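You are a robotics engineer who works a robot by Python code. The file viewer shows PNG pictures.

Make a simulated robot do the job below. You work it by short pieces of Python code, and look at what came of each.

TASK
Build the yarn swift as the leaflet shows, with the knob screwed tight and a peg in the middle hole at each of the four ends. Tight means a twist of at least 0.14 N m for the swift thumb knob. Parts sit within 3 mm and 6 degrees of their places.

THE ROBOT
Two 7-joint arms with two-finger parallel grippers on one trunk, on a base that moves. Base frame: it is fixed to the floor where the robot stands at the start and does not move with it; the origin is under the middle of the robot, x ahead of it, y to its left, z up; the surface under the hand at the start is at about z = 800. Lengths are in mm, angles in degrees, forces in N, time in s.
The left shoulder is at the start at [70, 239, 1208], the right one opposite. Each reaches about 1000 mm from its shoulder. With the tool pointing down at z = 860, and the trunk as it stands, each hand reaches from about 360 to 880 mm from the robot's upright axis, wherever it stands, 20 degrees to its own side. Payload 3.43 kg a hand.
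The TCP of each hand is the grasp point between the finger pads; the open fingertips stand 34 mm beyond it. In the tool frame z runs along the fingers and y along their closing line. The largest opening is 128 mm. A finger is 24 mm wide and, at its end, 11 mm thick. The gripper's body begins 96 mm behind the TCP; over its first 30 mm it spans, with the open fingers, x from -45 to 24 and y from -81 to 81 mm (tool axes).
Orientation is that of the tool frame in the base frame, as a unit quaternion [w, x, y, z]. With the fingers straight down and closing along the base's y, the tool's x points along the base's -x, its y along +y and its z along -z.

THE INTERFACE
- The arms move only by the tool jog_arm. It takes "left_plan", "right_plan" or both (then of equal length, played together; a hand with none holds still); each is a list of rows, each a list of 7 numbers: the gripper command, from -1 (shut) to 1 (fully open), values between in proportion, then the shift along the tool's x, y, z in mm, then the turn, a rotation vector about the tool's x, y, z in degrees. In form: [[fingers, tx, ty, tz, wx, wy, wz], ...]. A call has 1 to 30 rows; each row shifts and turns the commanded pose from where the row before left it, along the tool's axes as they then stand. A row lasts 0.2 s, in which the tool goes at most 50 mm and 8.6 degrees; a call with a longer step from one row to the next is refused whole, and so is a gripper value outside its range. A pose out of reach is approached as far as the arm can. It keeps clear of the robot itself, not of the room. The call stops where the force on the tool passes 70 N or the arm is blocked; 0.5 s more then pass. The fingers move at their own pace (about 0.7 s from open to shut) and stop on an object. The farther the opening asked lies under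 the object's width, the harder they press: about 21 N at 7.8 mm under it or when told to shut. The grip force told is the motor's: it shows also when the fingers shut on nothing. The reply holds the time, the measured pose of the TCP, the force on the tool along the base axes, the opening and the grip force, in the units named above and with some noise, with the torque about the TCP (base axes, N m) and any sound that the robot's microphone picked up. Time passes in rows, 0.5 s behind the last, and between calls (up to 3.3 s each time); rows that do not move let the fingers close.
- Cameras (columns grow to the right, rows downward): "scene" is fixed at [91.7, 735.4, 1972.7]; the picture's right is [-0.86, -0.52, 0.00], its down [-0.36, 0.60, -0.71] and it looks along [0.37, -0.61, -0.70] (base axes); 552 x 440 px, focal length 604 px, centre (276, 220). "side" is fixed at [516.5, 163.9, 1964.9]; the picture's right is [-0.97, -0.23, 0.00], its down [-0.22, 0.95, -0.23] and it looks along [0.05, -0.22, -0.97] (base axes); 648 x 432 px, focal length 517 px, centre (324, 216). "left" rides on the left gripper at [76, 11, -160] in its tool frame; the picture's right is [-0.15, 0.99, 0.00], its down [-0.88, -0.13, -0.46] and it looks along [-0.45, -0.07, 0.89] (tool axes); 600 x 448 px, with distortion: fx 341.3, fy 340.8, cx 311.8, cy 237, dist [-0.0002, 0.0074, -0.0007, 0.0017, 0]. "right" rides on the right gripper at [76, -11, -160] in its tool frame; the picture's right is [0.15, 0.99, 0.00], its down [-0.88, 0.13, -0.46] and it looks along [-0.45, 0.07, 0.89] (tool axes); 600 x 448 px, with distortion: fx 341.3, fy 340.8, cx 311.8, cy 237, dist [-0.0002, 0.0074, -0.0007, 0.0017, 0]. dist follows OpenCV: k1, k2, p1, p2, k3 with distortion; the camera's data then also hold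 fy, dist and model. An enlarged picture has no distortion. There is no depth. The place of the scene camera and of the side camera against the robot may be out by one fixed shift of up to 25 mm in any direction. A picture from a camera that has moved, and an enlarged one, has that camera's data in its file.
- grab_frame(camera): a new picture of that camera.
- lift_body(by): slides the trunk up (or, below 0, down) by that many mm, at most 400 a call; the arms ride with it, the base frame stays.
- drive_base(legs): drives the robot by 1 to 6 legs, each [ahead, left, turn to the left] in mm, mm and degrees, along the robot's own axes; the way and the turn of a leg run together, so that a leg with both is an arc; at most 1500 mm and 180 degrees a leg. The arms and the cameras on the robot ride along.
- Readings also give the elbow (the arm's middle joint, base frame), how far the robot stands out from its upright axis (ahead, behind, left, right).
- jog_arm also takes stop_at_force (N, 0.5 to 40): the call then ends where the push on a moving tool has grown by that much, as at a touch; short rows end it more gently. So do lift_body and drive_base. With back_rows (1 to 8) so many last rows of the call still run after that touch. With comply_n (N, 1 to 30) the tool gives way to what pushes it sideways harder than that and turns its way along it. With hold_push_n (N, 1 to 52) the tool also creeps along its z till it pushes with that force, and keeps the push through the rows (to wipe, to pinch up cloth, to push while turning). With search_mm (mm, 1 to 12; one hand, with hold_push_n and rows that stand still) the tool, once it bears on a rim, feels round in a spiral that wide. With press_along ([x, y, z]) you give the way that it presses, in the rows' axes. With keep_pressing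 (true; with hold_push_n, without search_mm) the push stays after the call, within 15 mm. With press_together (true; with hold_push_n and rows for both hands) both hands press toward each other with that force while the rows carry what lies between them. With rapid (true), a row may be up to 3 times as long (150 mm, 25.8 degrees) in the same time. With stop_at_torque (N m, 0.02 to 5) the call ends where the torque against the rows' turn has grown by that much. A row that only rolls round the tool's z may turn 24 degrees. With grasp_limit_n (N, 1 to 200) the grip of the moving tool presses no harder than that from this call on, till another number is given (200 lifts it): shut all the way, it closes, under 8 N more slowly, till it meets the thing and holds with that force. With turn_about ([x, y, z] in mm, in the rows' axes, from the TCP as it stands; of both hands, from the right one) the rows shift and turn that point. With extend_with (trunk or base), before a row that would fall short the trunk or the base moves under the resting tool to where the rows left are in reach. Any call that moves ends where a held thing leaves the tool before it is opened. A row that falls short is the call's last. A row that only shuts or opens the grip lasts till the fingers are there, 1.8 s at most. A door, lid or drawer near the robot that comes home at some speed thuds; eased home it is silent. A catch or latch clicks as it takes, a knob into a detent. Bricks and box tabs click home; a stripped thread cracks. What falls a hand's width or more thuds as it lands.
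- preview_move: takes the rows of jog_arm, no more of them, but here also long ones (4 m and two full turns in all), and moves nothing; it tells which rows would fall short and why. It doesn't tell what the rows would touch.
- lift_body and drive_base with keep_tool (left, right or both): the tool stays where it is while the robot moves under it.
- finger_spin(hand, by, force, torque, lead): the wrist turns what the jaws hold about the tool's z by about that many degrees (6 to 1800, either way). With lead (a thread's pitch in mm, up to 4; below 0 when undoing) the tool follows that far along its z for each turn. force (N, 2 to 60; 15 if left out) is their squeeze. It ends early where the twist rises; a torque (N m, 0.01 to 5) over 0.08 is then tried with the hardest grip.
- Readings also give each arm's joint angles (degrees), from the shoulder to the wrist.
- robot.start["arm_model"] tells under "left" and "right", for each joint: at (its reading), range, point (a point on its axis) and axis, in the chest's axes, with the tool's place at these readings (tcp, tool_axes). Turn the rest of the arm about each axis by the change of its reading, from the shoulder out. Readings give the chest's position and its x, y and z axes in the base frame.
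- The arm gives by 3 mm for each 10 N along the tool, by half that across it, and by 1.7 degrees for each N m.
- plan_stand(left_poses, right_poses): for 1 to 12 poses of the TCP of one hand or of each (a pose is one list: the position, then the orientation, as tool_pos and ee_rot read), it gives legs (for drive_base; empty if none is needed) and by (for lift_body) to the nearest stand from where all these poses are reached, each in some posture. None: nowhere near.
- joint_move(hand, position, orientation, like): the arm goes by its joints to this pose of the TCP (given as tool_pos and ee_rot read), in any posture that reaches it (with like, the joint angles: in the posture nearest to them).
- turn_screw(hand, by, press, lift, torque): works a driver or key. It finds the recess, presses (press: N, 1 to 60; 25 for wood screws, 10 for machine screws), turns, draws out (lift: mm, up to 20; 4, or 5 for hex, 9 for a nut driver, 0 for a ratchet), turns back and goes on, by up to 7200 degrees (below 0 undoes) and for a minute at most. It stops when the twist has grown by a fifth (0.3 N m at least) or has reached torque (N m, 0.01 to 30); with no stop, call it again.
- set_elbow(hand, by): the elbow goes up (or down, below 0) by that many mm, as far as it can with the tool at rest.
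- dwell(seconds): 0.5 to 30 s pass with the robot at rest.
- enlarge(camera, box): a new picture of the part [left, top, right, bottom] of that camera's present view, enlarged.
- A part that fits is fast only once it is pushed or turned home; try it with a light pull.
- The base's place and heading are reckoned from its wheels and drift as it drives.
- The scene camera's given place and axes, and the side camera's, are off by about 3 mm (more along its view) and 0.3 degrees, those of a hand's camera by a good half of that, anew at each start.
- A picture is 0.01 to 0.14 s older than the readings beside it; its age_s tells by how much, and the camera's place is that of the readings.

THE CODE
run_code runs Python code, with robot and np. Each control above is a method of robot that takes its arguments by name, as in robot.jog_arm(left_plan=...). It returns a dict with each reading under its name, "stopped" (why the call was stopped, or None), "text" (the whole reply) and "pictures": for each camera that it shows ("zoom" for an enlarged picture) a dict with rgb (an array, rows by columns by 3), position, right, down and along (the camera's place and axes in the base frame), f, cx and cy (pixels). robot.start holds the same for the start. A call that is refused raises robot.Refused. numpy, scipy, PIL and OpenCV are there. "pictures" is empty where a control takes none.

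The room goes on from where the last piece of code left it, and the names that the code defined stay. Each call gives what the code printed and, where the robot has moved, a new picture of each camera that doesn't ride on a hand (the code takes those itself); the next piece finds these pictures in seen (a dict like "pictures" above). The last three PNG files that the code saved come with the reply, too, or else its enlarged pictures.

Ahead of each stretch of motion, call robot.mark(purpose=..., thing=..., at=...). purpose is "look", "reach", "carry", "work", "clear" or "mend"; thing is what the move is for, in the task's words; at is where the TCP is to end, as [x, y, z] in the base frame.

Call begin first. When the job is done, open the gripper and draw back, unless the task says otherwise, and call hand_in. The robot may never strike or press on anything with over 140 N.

Request:
begin()

```text
The code runs in /workdir/runs/start0.
t: 0.0
left_tool_pos: [647.5, 81.3, 1084.6]
left_ee_rot: [0.0, -0.001, 1.0, 0.001]
left_force: [-0.2, 0.4, 0.0]
left_ft_torque: [-0.01, 0.0, 0.02]
left_opening: 128.2
left_grasp_force: 0.0
left_joint angles: [88.6, 19.9, -69.1, 86.5, 87.1, -110.2, 65.8]
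left_elbow: [483.0, 360.1, 1208.6]
right_tool_pos: [502.3, -427.5, 1072.4]
right_ee_rot: [-0.001, 0.0, 1.0, 0.0]
right_force: [-0.4, 0.4, -0.1]
right_ft_torque: [0.03, -0.02, 0.01]
right_opening: 127.9
right_grasp_force: 0.1
right_joint angles: [-27.0, 126.6, 19.5, 114.1, 116.2, -67.0, 33.6]
right_elbow: [217.8, -576.5, 1428.6]
trunk travel left (down, up): [-688.0, 252.0]
robot x, y, heading: [-1.3, 0.9, -0.1]
stands out: [701.0, 299.0, 437.0, 667.0]
chest position: [4.9, -1.8, 1207.9]
chest axes: [[1.0, 0.0, -0.004], [0.0, 1.0, 0.0012], [0.004, -0.0012, 1.0]]
at 0 s; pictures: scene, side
```

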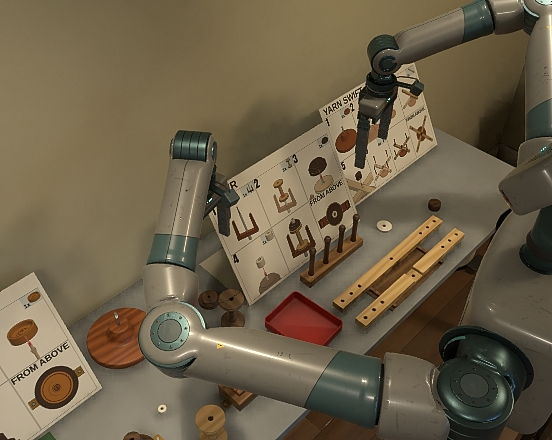

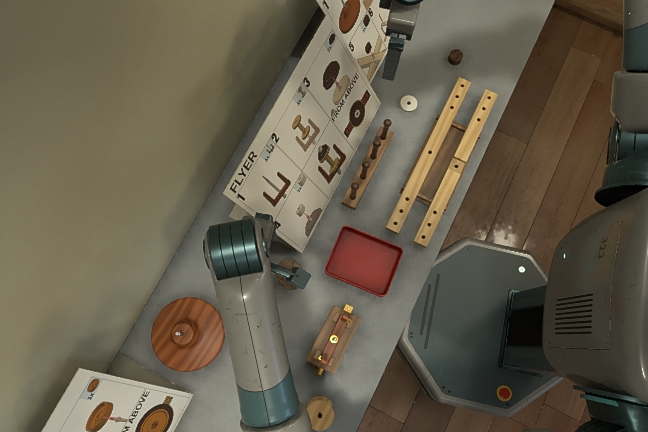

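```python
from PIL import Image
import cv2
def save(p,name):
    Image.fromarray(np.asarray(p['rgb']).astype('uint8')).save(name)
print(robot.start.keys())
r=robot.enlarge(camera='scene',box=[310,50,450,210]); save(r['pictures']['zoom'],'a.png')
print({k:v for k,v in r['pictures']['zoom'].items() if k!='rgb'}, r['pictures']['zoom']['rgb'].shape)
r=robot.grab_frame(camera='right'); save(r['pictures']['right'],'b.png')
r=robot.grab_frame(camera='left'); save(r['pictures']['left'],'c.png')
print(robot.start['arm_model'])
```

```text
dict_keys(['stopped', 'text', 't', 'left_tool_pos', 'left_ee_rot', 'left_force', 'left_ft_torque', 'left_opening', 'left_grasp_force', 'left_joint angles', 'left_elbow', 'right_tool_pos', 'right_ee_rot', 'right_force', 'right_ft_torque', 'right_opening', 'right_grasp_force', 'right_joint angles', 'right_elbow', 'trunk travel left (down, up)', 'robot x, y, heading', 'stands out', 'chest position', 'chest axes', 'pictures', 'arm_model'])
{'position': array([  91.7,  735.4, 1972.7]), 'right': array([-0.8572, -0.515 ,  0.    ]), 'down': array([-0.3622,  0.603 , -0.7108]), 'along': array([ 0.366 , -0.6093, -0.7034]), 'f': 1662.2, 'cx': -10.0, 'cy': 467.5, 'age_s': 0.101} (440, 552, 3)
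{'left': {'at': [88.56, 19.92, -69.06, 86.45, 87.07, -110.24, 65.8], 'range': [[-66.0, 170.0], [-23.0, 147.0], [-147.0, 147.0], [2.0, 144.0], [-164.0, 164.0], [-115.0, 115.0], [-172.0, 172.0]], 'point': [[65.1, 164.8, 0.4], [65.1, 240.9, 0.3], [185.9, 284.7, -2.3], [478.4, 358.3, 3.1], [549.7, 279.1, 39.4], [637.4, 83.4, 119.4], [637.8, 83.3, 64.4]], 'axis': [[0.0, -1.0, 0.0012], [0.0212, 0.0012, 0.9998], [-0.94, -0.3407, 0.0203], [0.102, -0.3372, -0.9359], [-0.3832, 0.8549, -0.3497], [-0.9116, -0.411, -0.0059], [-0.007, 0.0013, 1.0]], 'slides': [False, False, False, False, False, False, False], 'tcp': [639.1, 83.1, -116.6], 'tool_axes': [[-1.0, -0.0012, -0.007], [-0.0011, 1.0, -0.0013], [0.007, -0.0013, -1.0]]}, 'right': {'at': [-26.96, 126.61, 19.54, 114.05, 116.22, -67.01, 33.58], 'range': [[-66.0, 170.0], [-23.0, 147.0], [-147.0, 147.0], [2.0, 144.0], [-164.0, 164.0], [-115.0, 115.0], [-172.0, 172.0]], 'point': [[65.1, -161.8, 0.8], [65.1, -237.9, 0.9], [99.6, -341.0, 69.5], [211.5, -575.0, 223.5], [315.1, -541.5, 195.4], [491.3, -425.0, 107.1], [491.7, -425.1, 52.1]], 'axis': [[0.0, -1.0, 0.0012], [-0.8931, 0.0006, 0.4498], [0.2682, -0.8021, 0.5336], [0.0415, 0.563, 0.8254], [0.7696, 0.5088, -0.3857], [0.5533, -0.833, 0.0051], [0.0071, -0.0013, -1.0]], 'slides': [False, False, False, False, False, False, False], 'tcp': [493.0, -425.3, -128.9], 'tool_axes': [[-1.0, -0.0002, -0.0071], [-0.0001, 1.0, -0.0013], [0.0071, -0.0013, -1.0]]}}
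at 0 s; pictures: a.png, b.png, c.png
```

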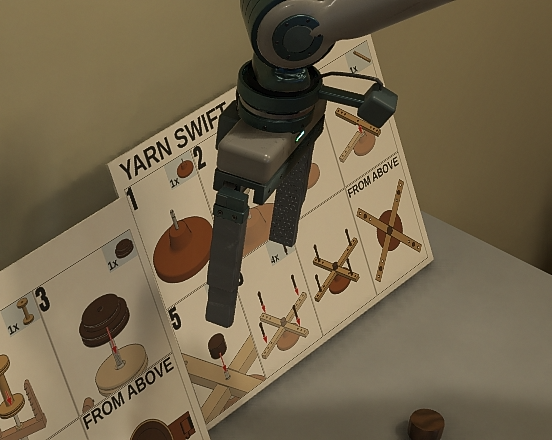

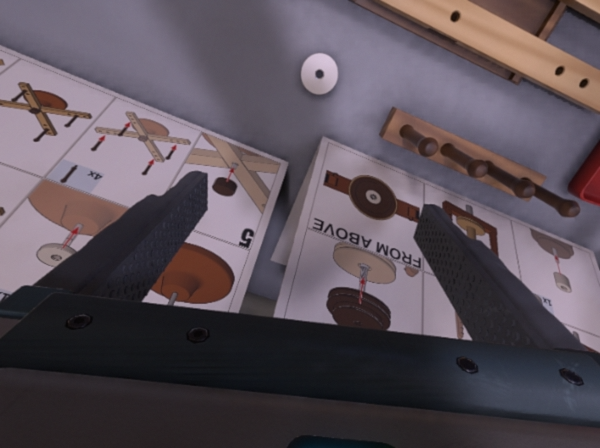

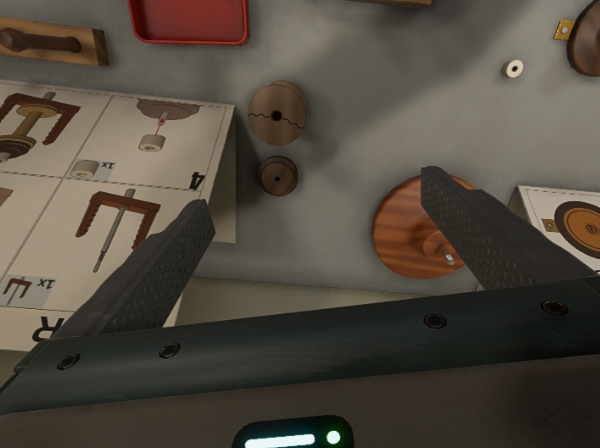

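```python
def zoom(cam,box,name=None,rot=0):
    r=robot.enlarge(camera=cam,box=box); p=r['pictures']['zoom']
    if name:
        im=Image.fromarray(np.asarray(p['rgb']).astype('uint8'))
        if rot: im=im.rotate(rot,expand=True)
        im.resize((im.width*2,im.height*2),Image.LANCZOS).save(name)
    return p
zoom('right',[0,40,300,330],'a.png',180)
zoom('scene',[360,110,440,190],'b.png')
zoom('side',[300,0,420,90],'c.png');
```

```text
at 0 s; pictures: a.png, b.png, c.png
```

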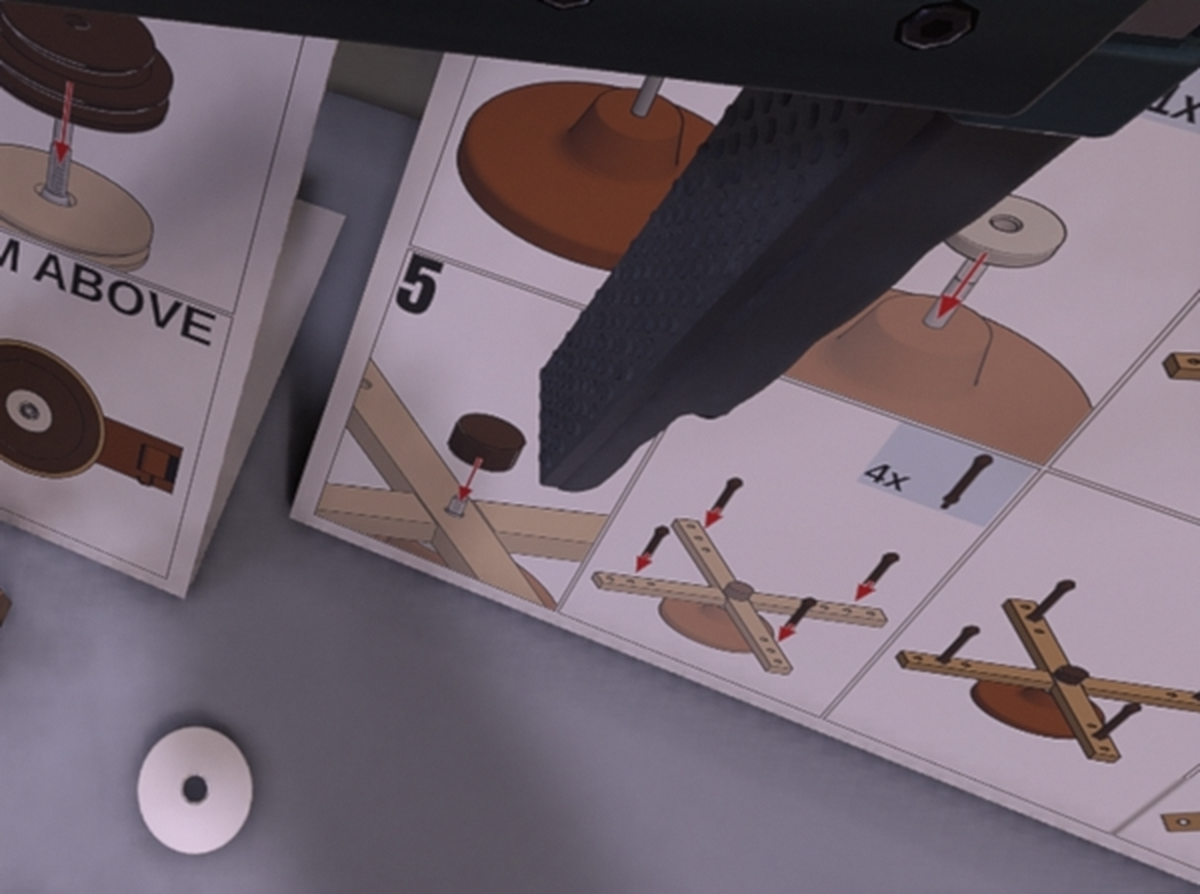

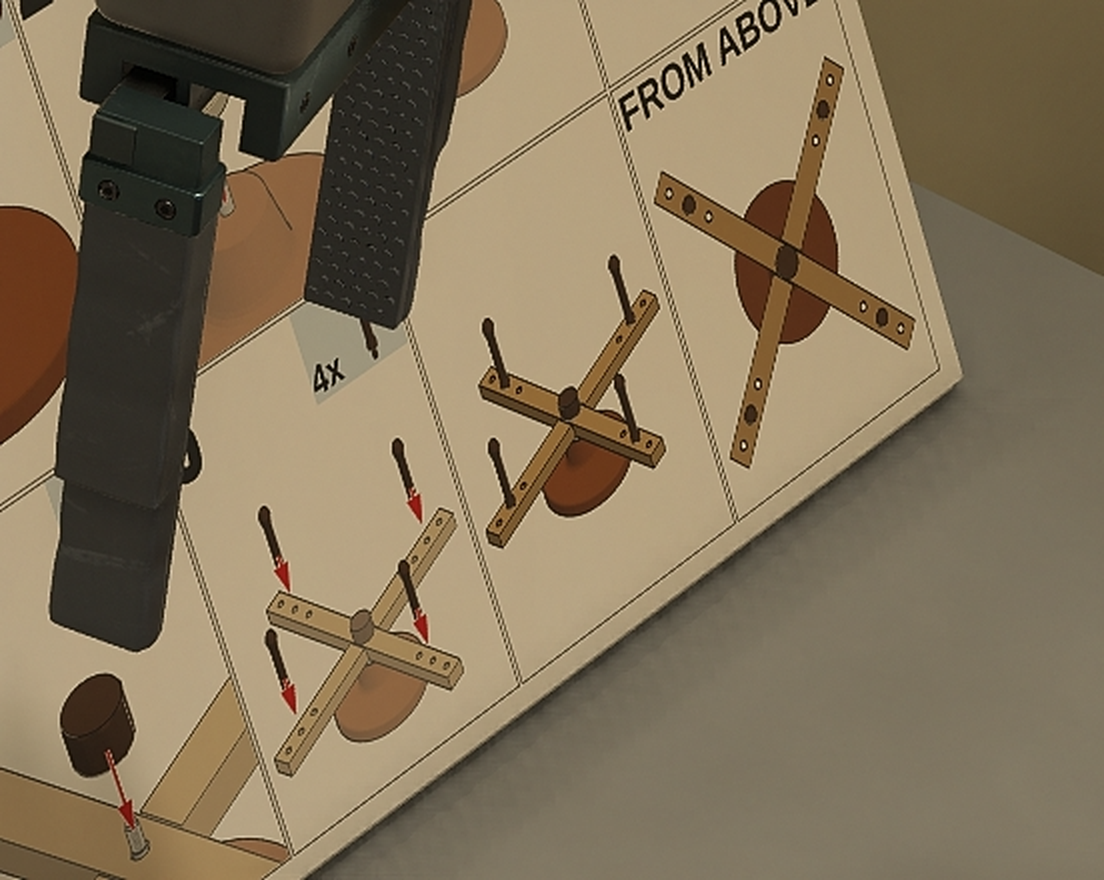

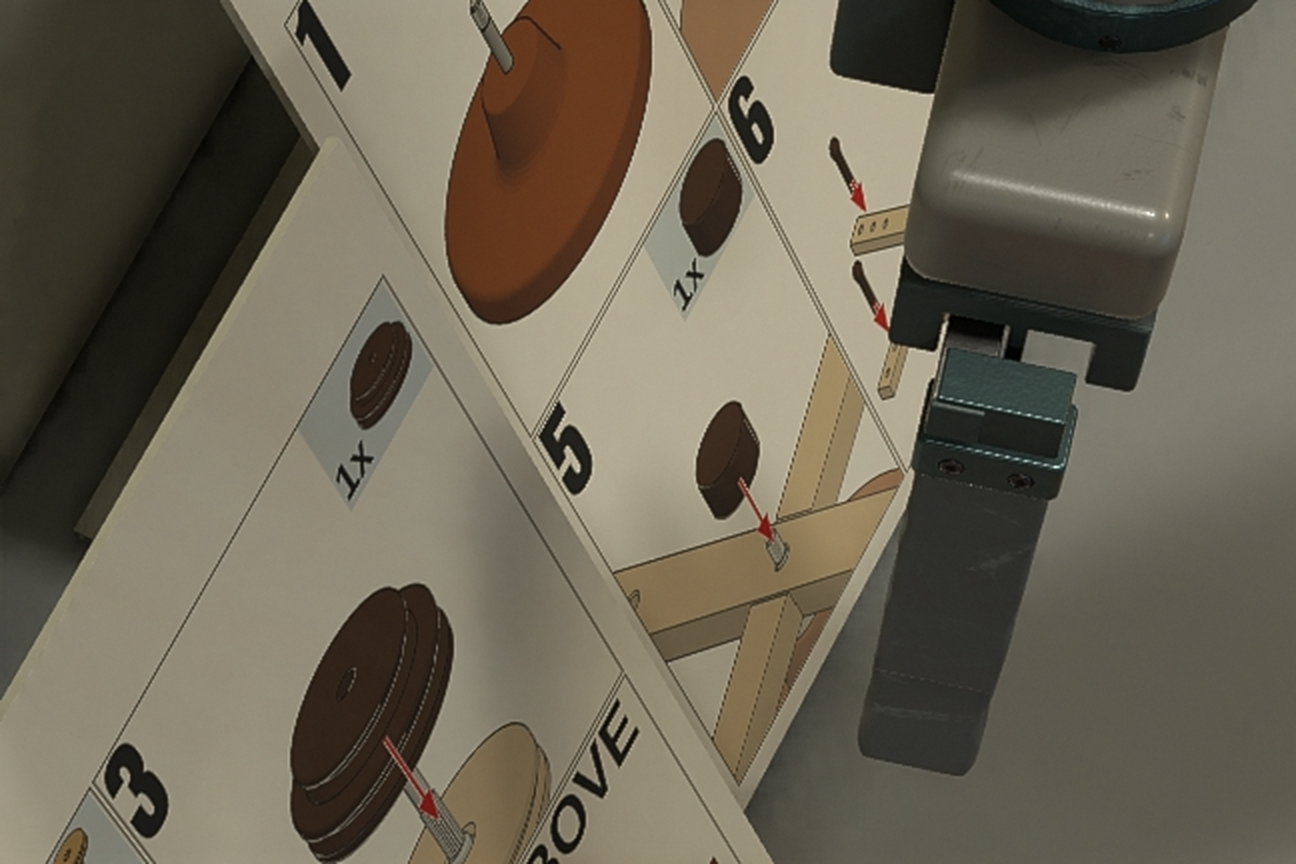

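```python
zoom('scene',[380,55,440,125],'a.png')
zoom('side',[380,65,510,255],'b.png')
zoom('scene',[320,200,470,335],'c.png');
```

```text
at 0 s; pictures: a.png, b.png, c.png
```

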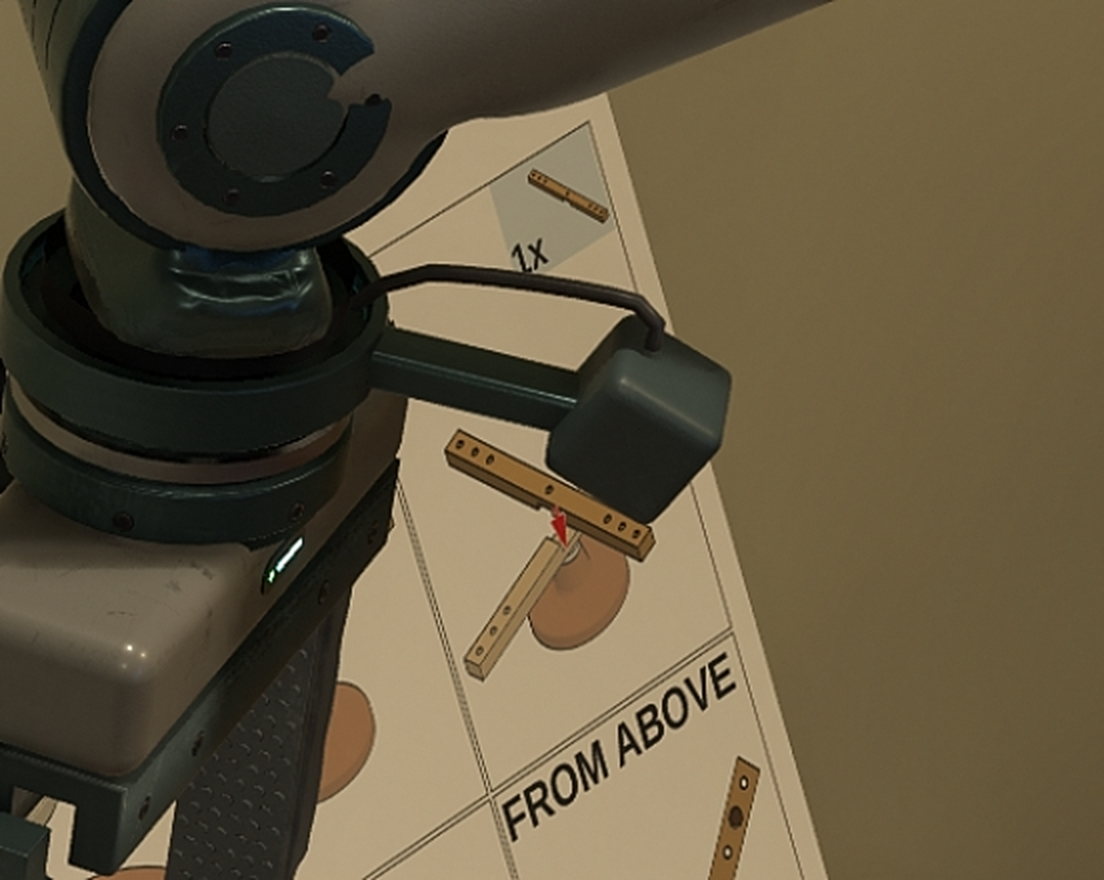

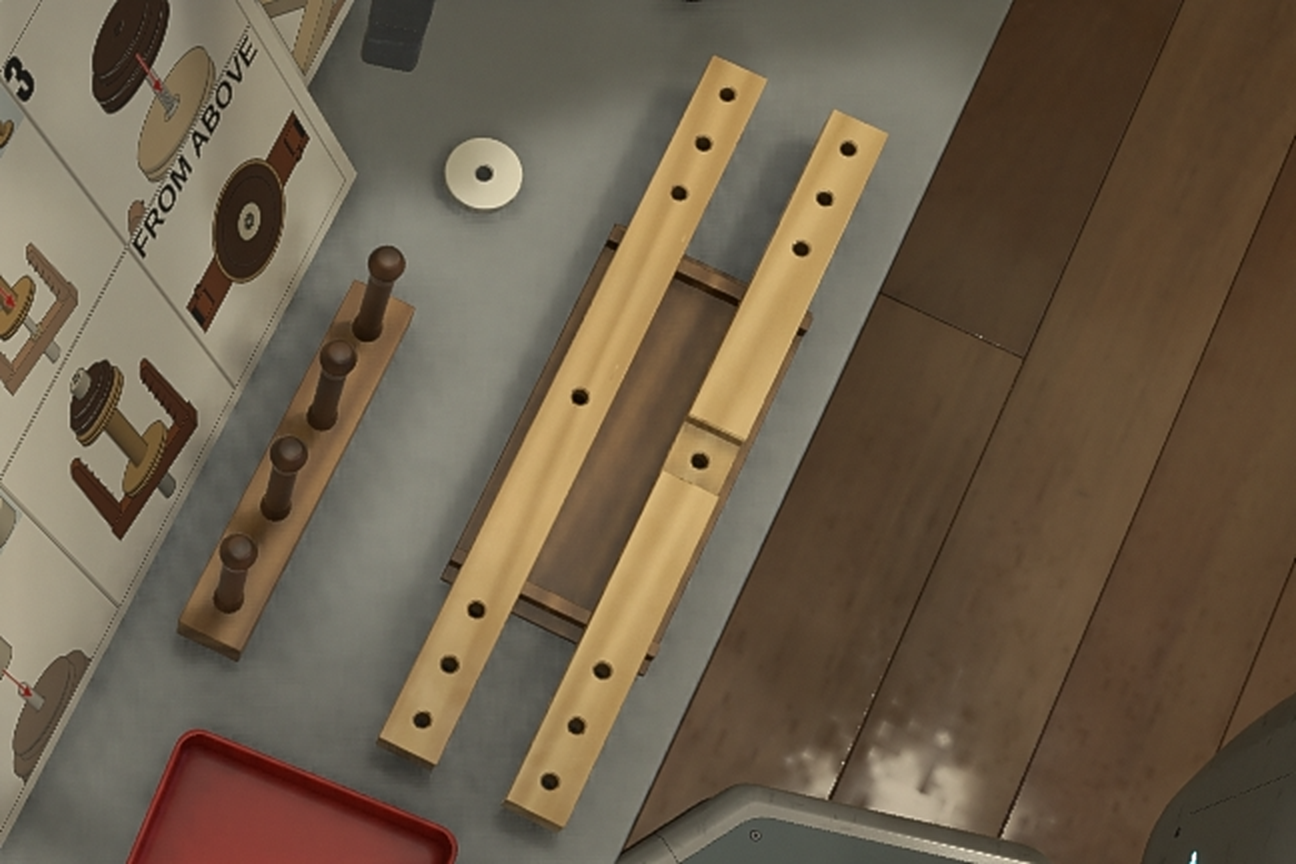

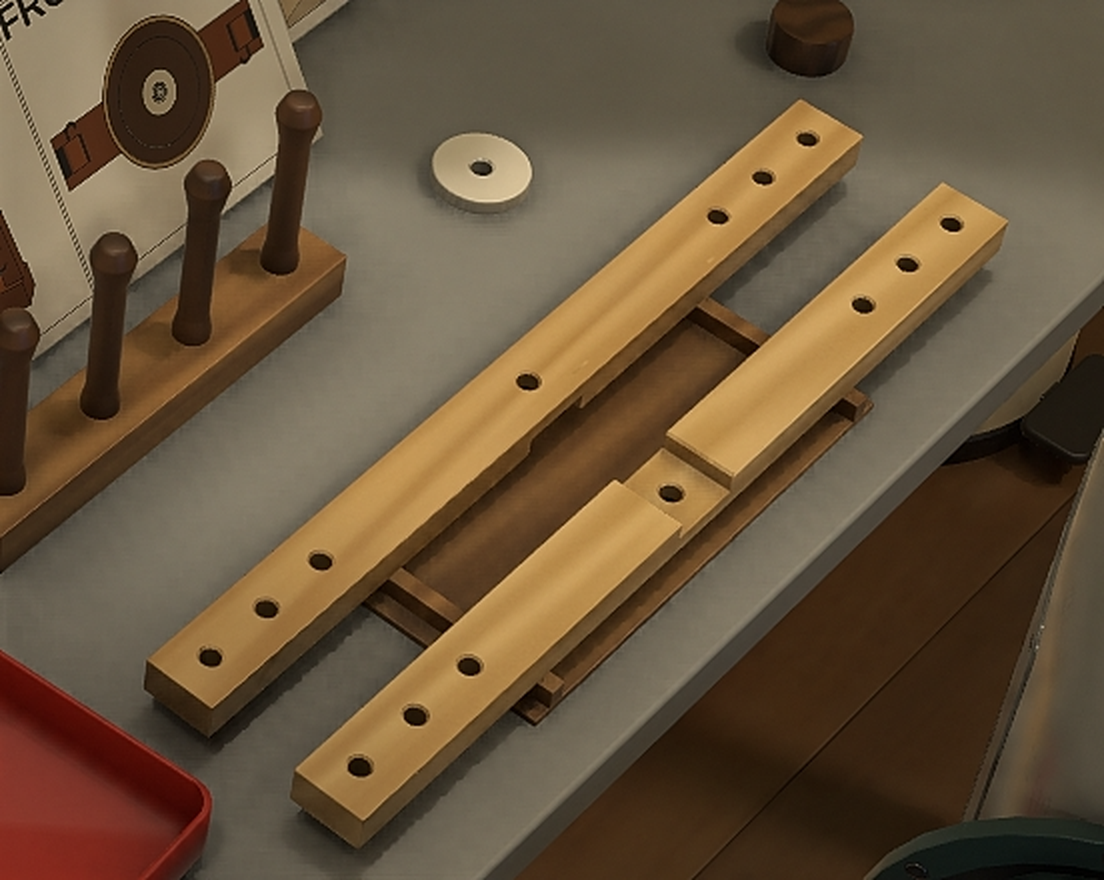

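```python
zoom('scene',[75,290,165,375],'a.png')
zoom('side',[40,200,380,432],'b.png')
zoom('scene',[0,230,280,440],'c.png');
```

```text
at 0 s; pictures: a.png, b.png, c.png
```

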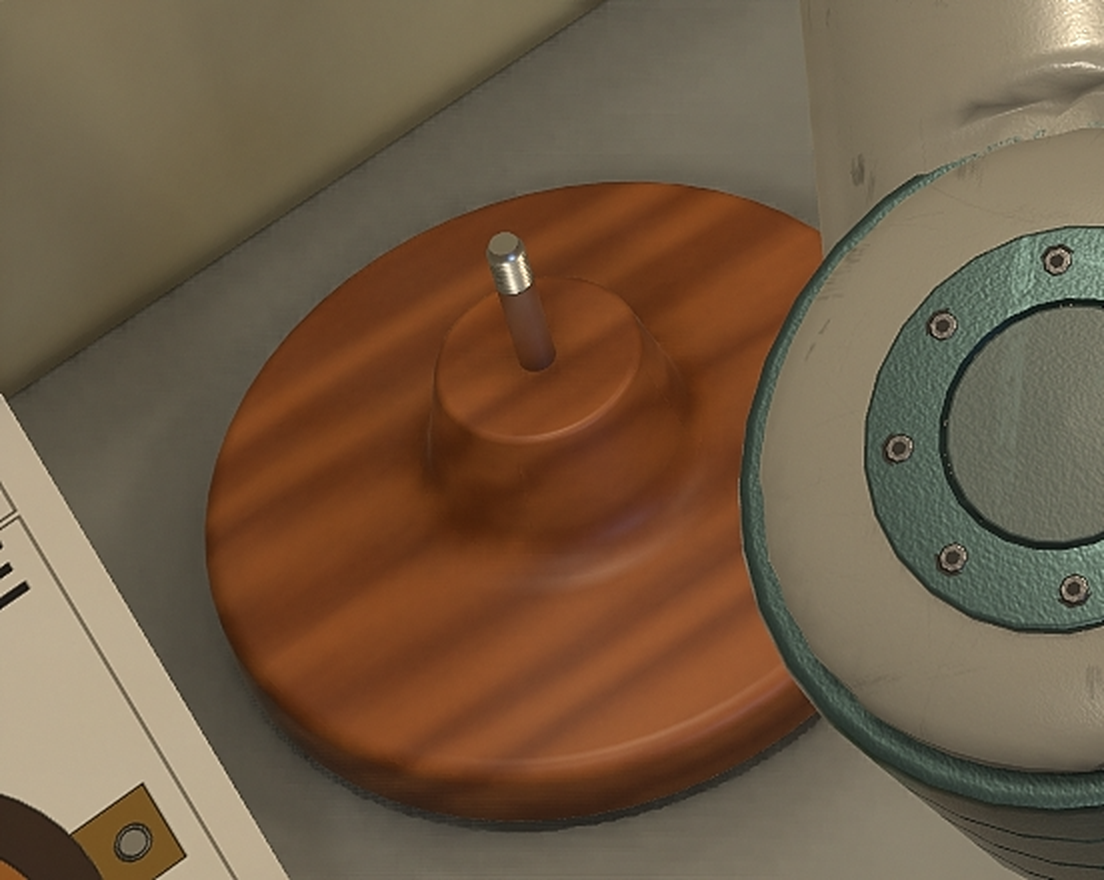

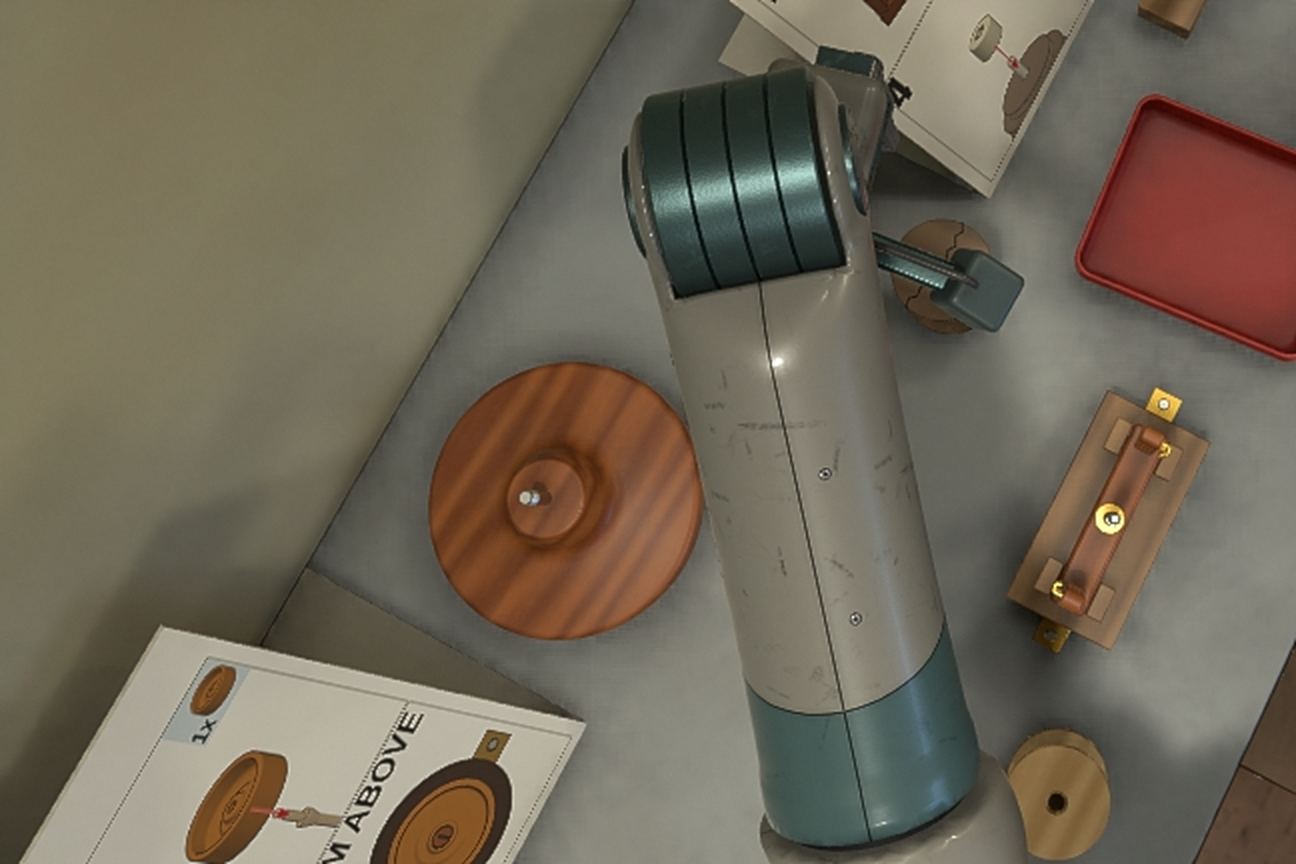

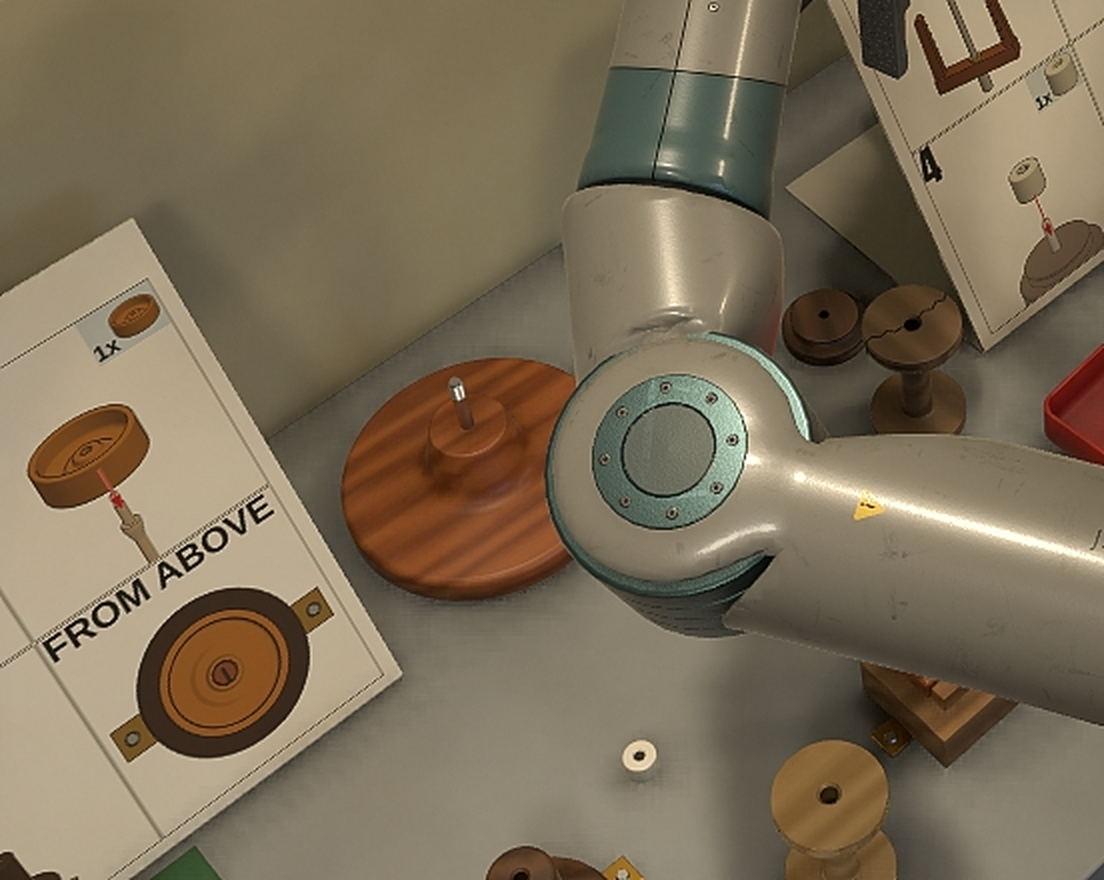

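```python
from scipy.spatial.transform import Rotation as Rot
from scipy.optimize import least_squares
np.set_printoptions(precision=2,suppress=True,linewidth=150)
def ray(p,u,v):
    f=p['f']; fy=p.get('fy',f)
    if 'dist' in p and p['dist'] is not None:
        K=np.array([[f,0,p['cx']],[0,fy,p['cy']],[0,0,1]],float)
        x,y=cv2.undistortPoints(np.array([[[u,v]]],float),K,np.array(p['dist'],float))[0,0]
    else: x,y=(u-p['cx'])/f,(v-p['cy'])/fy
    d=np.array(p['along'])+x*np.array(p['right'])+y*np.array(p['down'])
    return np.array(p['position'],float),d/np.linalg.norm(d)
def proj(p,X):
    X=np.atleast_2d(X)-np.array(p['position'])
    z=X@np.array(p['along']); return np.stack([p['cx']+p['f']*(X@np.array(p['right']))/z,p['cy']+p.get('fy',p['f'])*(X@np.array(p['down']))/z],1)
def onz(p,u,v,z):
    o,d=ray(p,u,v); return o+d*(z-o[2])/d[2]
def tri(*rays):
    A=np.zeros((3,3));b=np.zeros(3)
    for o,d in rays:
        M=np.eye(3)-np.outer(d,d);A+=M;b+=M@o
    X=np.linalg.solve(A,b)
    return X,[round(float(np.linalg.norm(np.cross(X-o,d))),2) for o,d in rays]
def r2(p,u,v): return ray(p,u/2,v/2)
S1=zoom('side',[380,65,510,255]); C1=zoom('scene',[320,200,470,335])
pairs={'washer':((484,173),(481,167)),
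'U1':((727,94),(807,139)),'U2':((703,143),(763,177)),'U3':((679,193),(717,216)),'Uc':((580,397),(528,382)),'U4':((476,609),(321,561)),'U5':((449,664),(266,608)),'U6':((422,720),(210,657)),
'L1':((848,149),(952,224)),'L2':((824,198),(908,264)),'L3':((801,248),(863,305)),'Lc':((700,461),(671,493)),'L4':((602,670),(469,665)),'L5':((576,726),(415,715)),'L6':((549,781),(359,766)),
'p1':((386,260),(298,103)),'p2':((337,356),(207,174)),'p3':((288,451),(113,246)),'p4':((238,548),(15,322))}
W={}
for k,(a,b) in pairs.items():
    W[k],e=tri(r2(S1,*a),r2(C1,*b)); print(k,W[k],e)
S2=zoom('side',[145,295,235,375],'a.png'); C2=zoom('scene',[75,290,165,375])
L2=zoom('left',[360,165,500,285],'b.png'); R2=zoom('right',[280,0,600,230],'c.png')
for p in (S1,C1,S2,C2,L2,R2): print({k:v for k,v in p.items() if k!='rgb'},p['rgb'].shape)
```

```text
washer [ 441.33 -435.57  780.46] [2.81, 2.81]
U1 [ 323.71 -498.57  803.99] [2.63, 2.63]
U2 [ 331.45 -467.26  804.25] [2.5, 2.5]
U3 [ 339.28 -435.25  805.07] [2.6, 2.6]
Uc [ 369.84 -310.39  804.58] [2.36, 2.36]
U4 [ 401.01 -185.58  804.54] [2.28, 2.28]
U5 [ 408.89 -153.97  805.01] [2.2, 2.2]
U6 [ 416.56 -122.28  805.15] [2.16, 2.16]
L1 [ 255.   -481.41  804.29] [2.32, 2.32]
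L2 [ 262.94 -450.75  803.72] [2.27, 2.27]
L3 [ 270.59 -419.29  804.07] [2.46, 2.46]
Lc [ 301.3  -293.11  796.18] [2.32, 2.32]
L4 [ 332.63 -168.29  805.42] [2.16, 2.16]
L5 [ 340.23 -136.65  805.73] [2.06, 2.06]
L6 [ 348.26 -105.97  804.79] [2.12, 2.12]
p1 [ 486.13 -324.88  888.3 ] [2.22, 2.22]
p2 [ 499.23 -270.37  888.74] [1.92, 1.92]
p3 [ 512.45 -217.31  888.92] [1.99, 1.99]
p4 [ 525.76 -164.4   888.22] [2.19, 2.19]
{'position': array([ 516.5,  163.9, 1964.9]), 'right': array([-0.97, -0.23,  0.  ]), 'down': array([-0.22,  0.95, -0.23]), 'along': array([ 0.05, -0.22, -0.97]), 'f': 1175.4, 'cx': 48.9, 'cy': 343.3, 'age_s': 0.117} (432, 648, 3)
{'position': array([  91.7,  735.4, 1972.7]), 'right': array([-0.86, -0.52,  0.  ]), 'down': array([-0.36,  0.6 , -0.71]), 'along': array([ 0.37, -0.61, -0.7 ]), 'f': 1970.0, 'cx': -111.9, 'cy': 65.2, 'age_s': 0.101} (440, 552, 3)
{'position': array([ 516.5,  163.9, 1964.9]), 'right': array([-0.97, -0.23,  0.  ]), 'down': array([-0.22,  0.95, -0.23]), 'along': array([ 0.05, -0.22, -0.97]), 'f': 2791.5, 'cx': 1047.6, 'cy': -426.6, 'age_s': 0.117} (432, 648, 3)
{'position': array([  91.7,  735.4, 1972.7]), 'right': array([-0.86, -0.52,  0.  ]), 'down': array([-0.36,  0.6 , -0.71]), 'along': array([ 0.37, -0.61, -0.7 ]), 'f': 3128.9, 'cx': 1083.5, 'cy': -362.4, 'age_s': 0.101} (440, 552, 3)
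{'position': array([ 570.8,   91.7, 1245.2]), 'right': array([0.15, 0.99, 0.  ]), 'down': array([ 0.88, -0.13,  0.46]), 'along': array([ 0.45, -0.07, -0.89]), 'f': 1269.7, 'cx': -138.4, 'cy': 267.8, 'age_s': 0.109} (447, 600, 3)
{'position': array([ 427.5, -439.7, 1231.3]), 'right': array([-0.15,  0.99,  0.  ]), 'down': array([0.88, 0.13, 0.46]), 'along': array([ 0.45,  0.07, -0.89]), 'f': 644.0, 'cx': 60.2, 'cy': 448.0, 'age_s': 0.096} (447, 600, 3)
at 0 s; pictures: a.png, b.png, c.png
```

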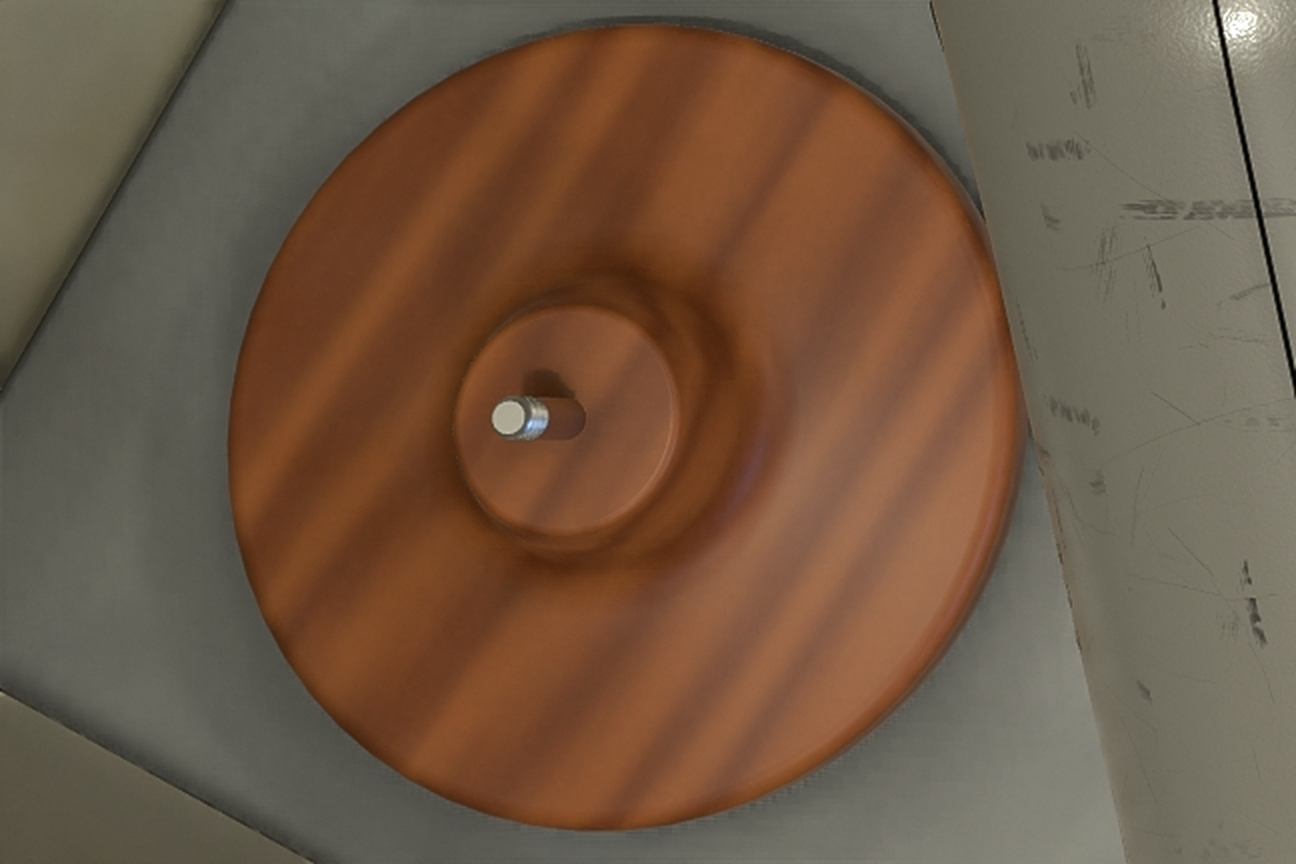

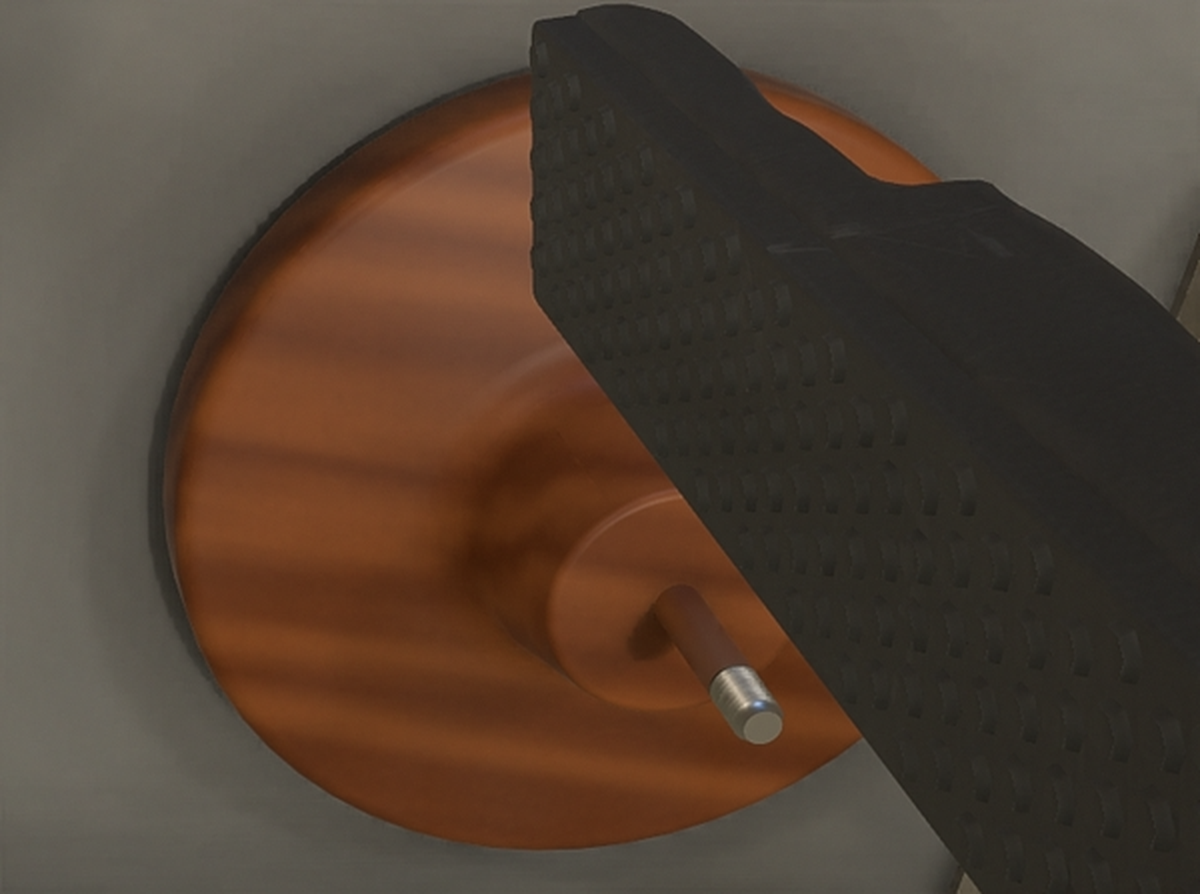

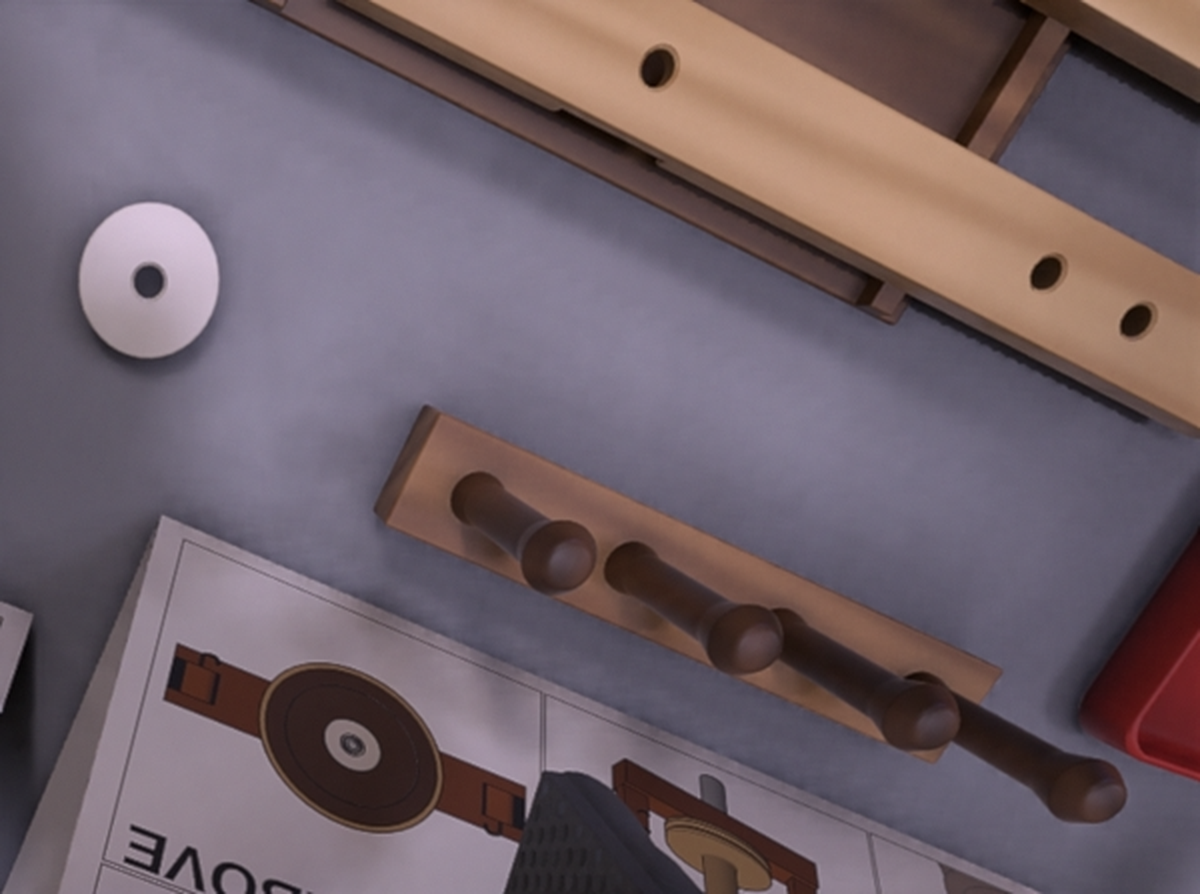

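```python
obs=[] # (name, cam, pic, u, v)
for k,(a,b) in pairs.items():
    if k[0]!='p':
        obs+= [(k,'side',S1,*a),(k,'scene',C1,*b)]
obs+=[('tip','side',S2,508,417),('tip','scene',C2,504,244),('tip','left',L2,763,727),
('hub','side',S2,565,418),('hub','scene',C2,538,357),('hub','left',L2,675,605),
('washer','right',R2,148,280),('Uc','right',R2,659,66),('U4','right',R2,1049,272),('U5','right',R2,1138,320)]
print(tri(r2(S2,508,417),r2(C2,504,244)),tri(r2(S2,565,418),r2(C2,538,357)))
L3=zoom('left',[0,0,330,245],'a.png'); S3=zoom('side',[220,130,430,300],'b.png'); C3=zoom('scene',[185,215,365,355],'c.png')
```

```text
(array([814.23, 223.74, 876.81]), [2.03, 2.03]) (array([814.58, 223.67, 835.22]), [2.1, 2.1])
at 0 s; pictures: a.png, b.png, c.png
```

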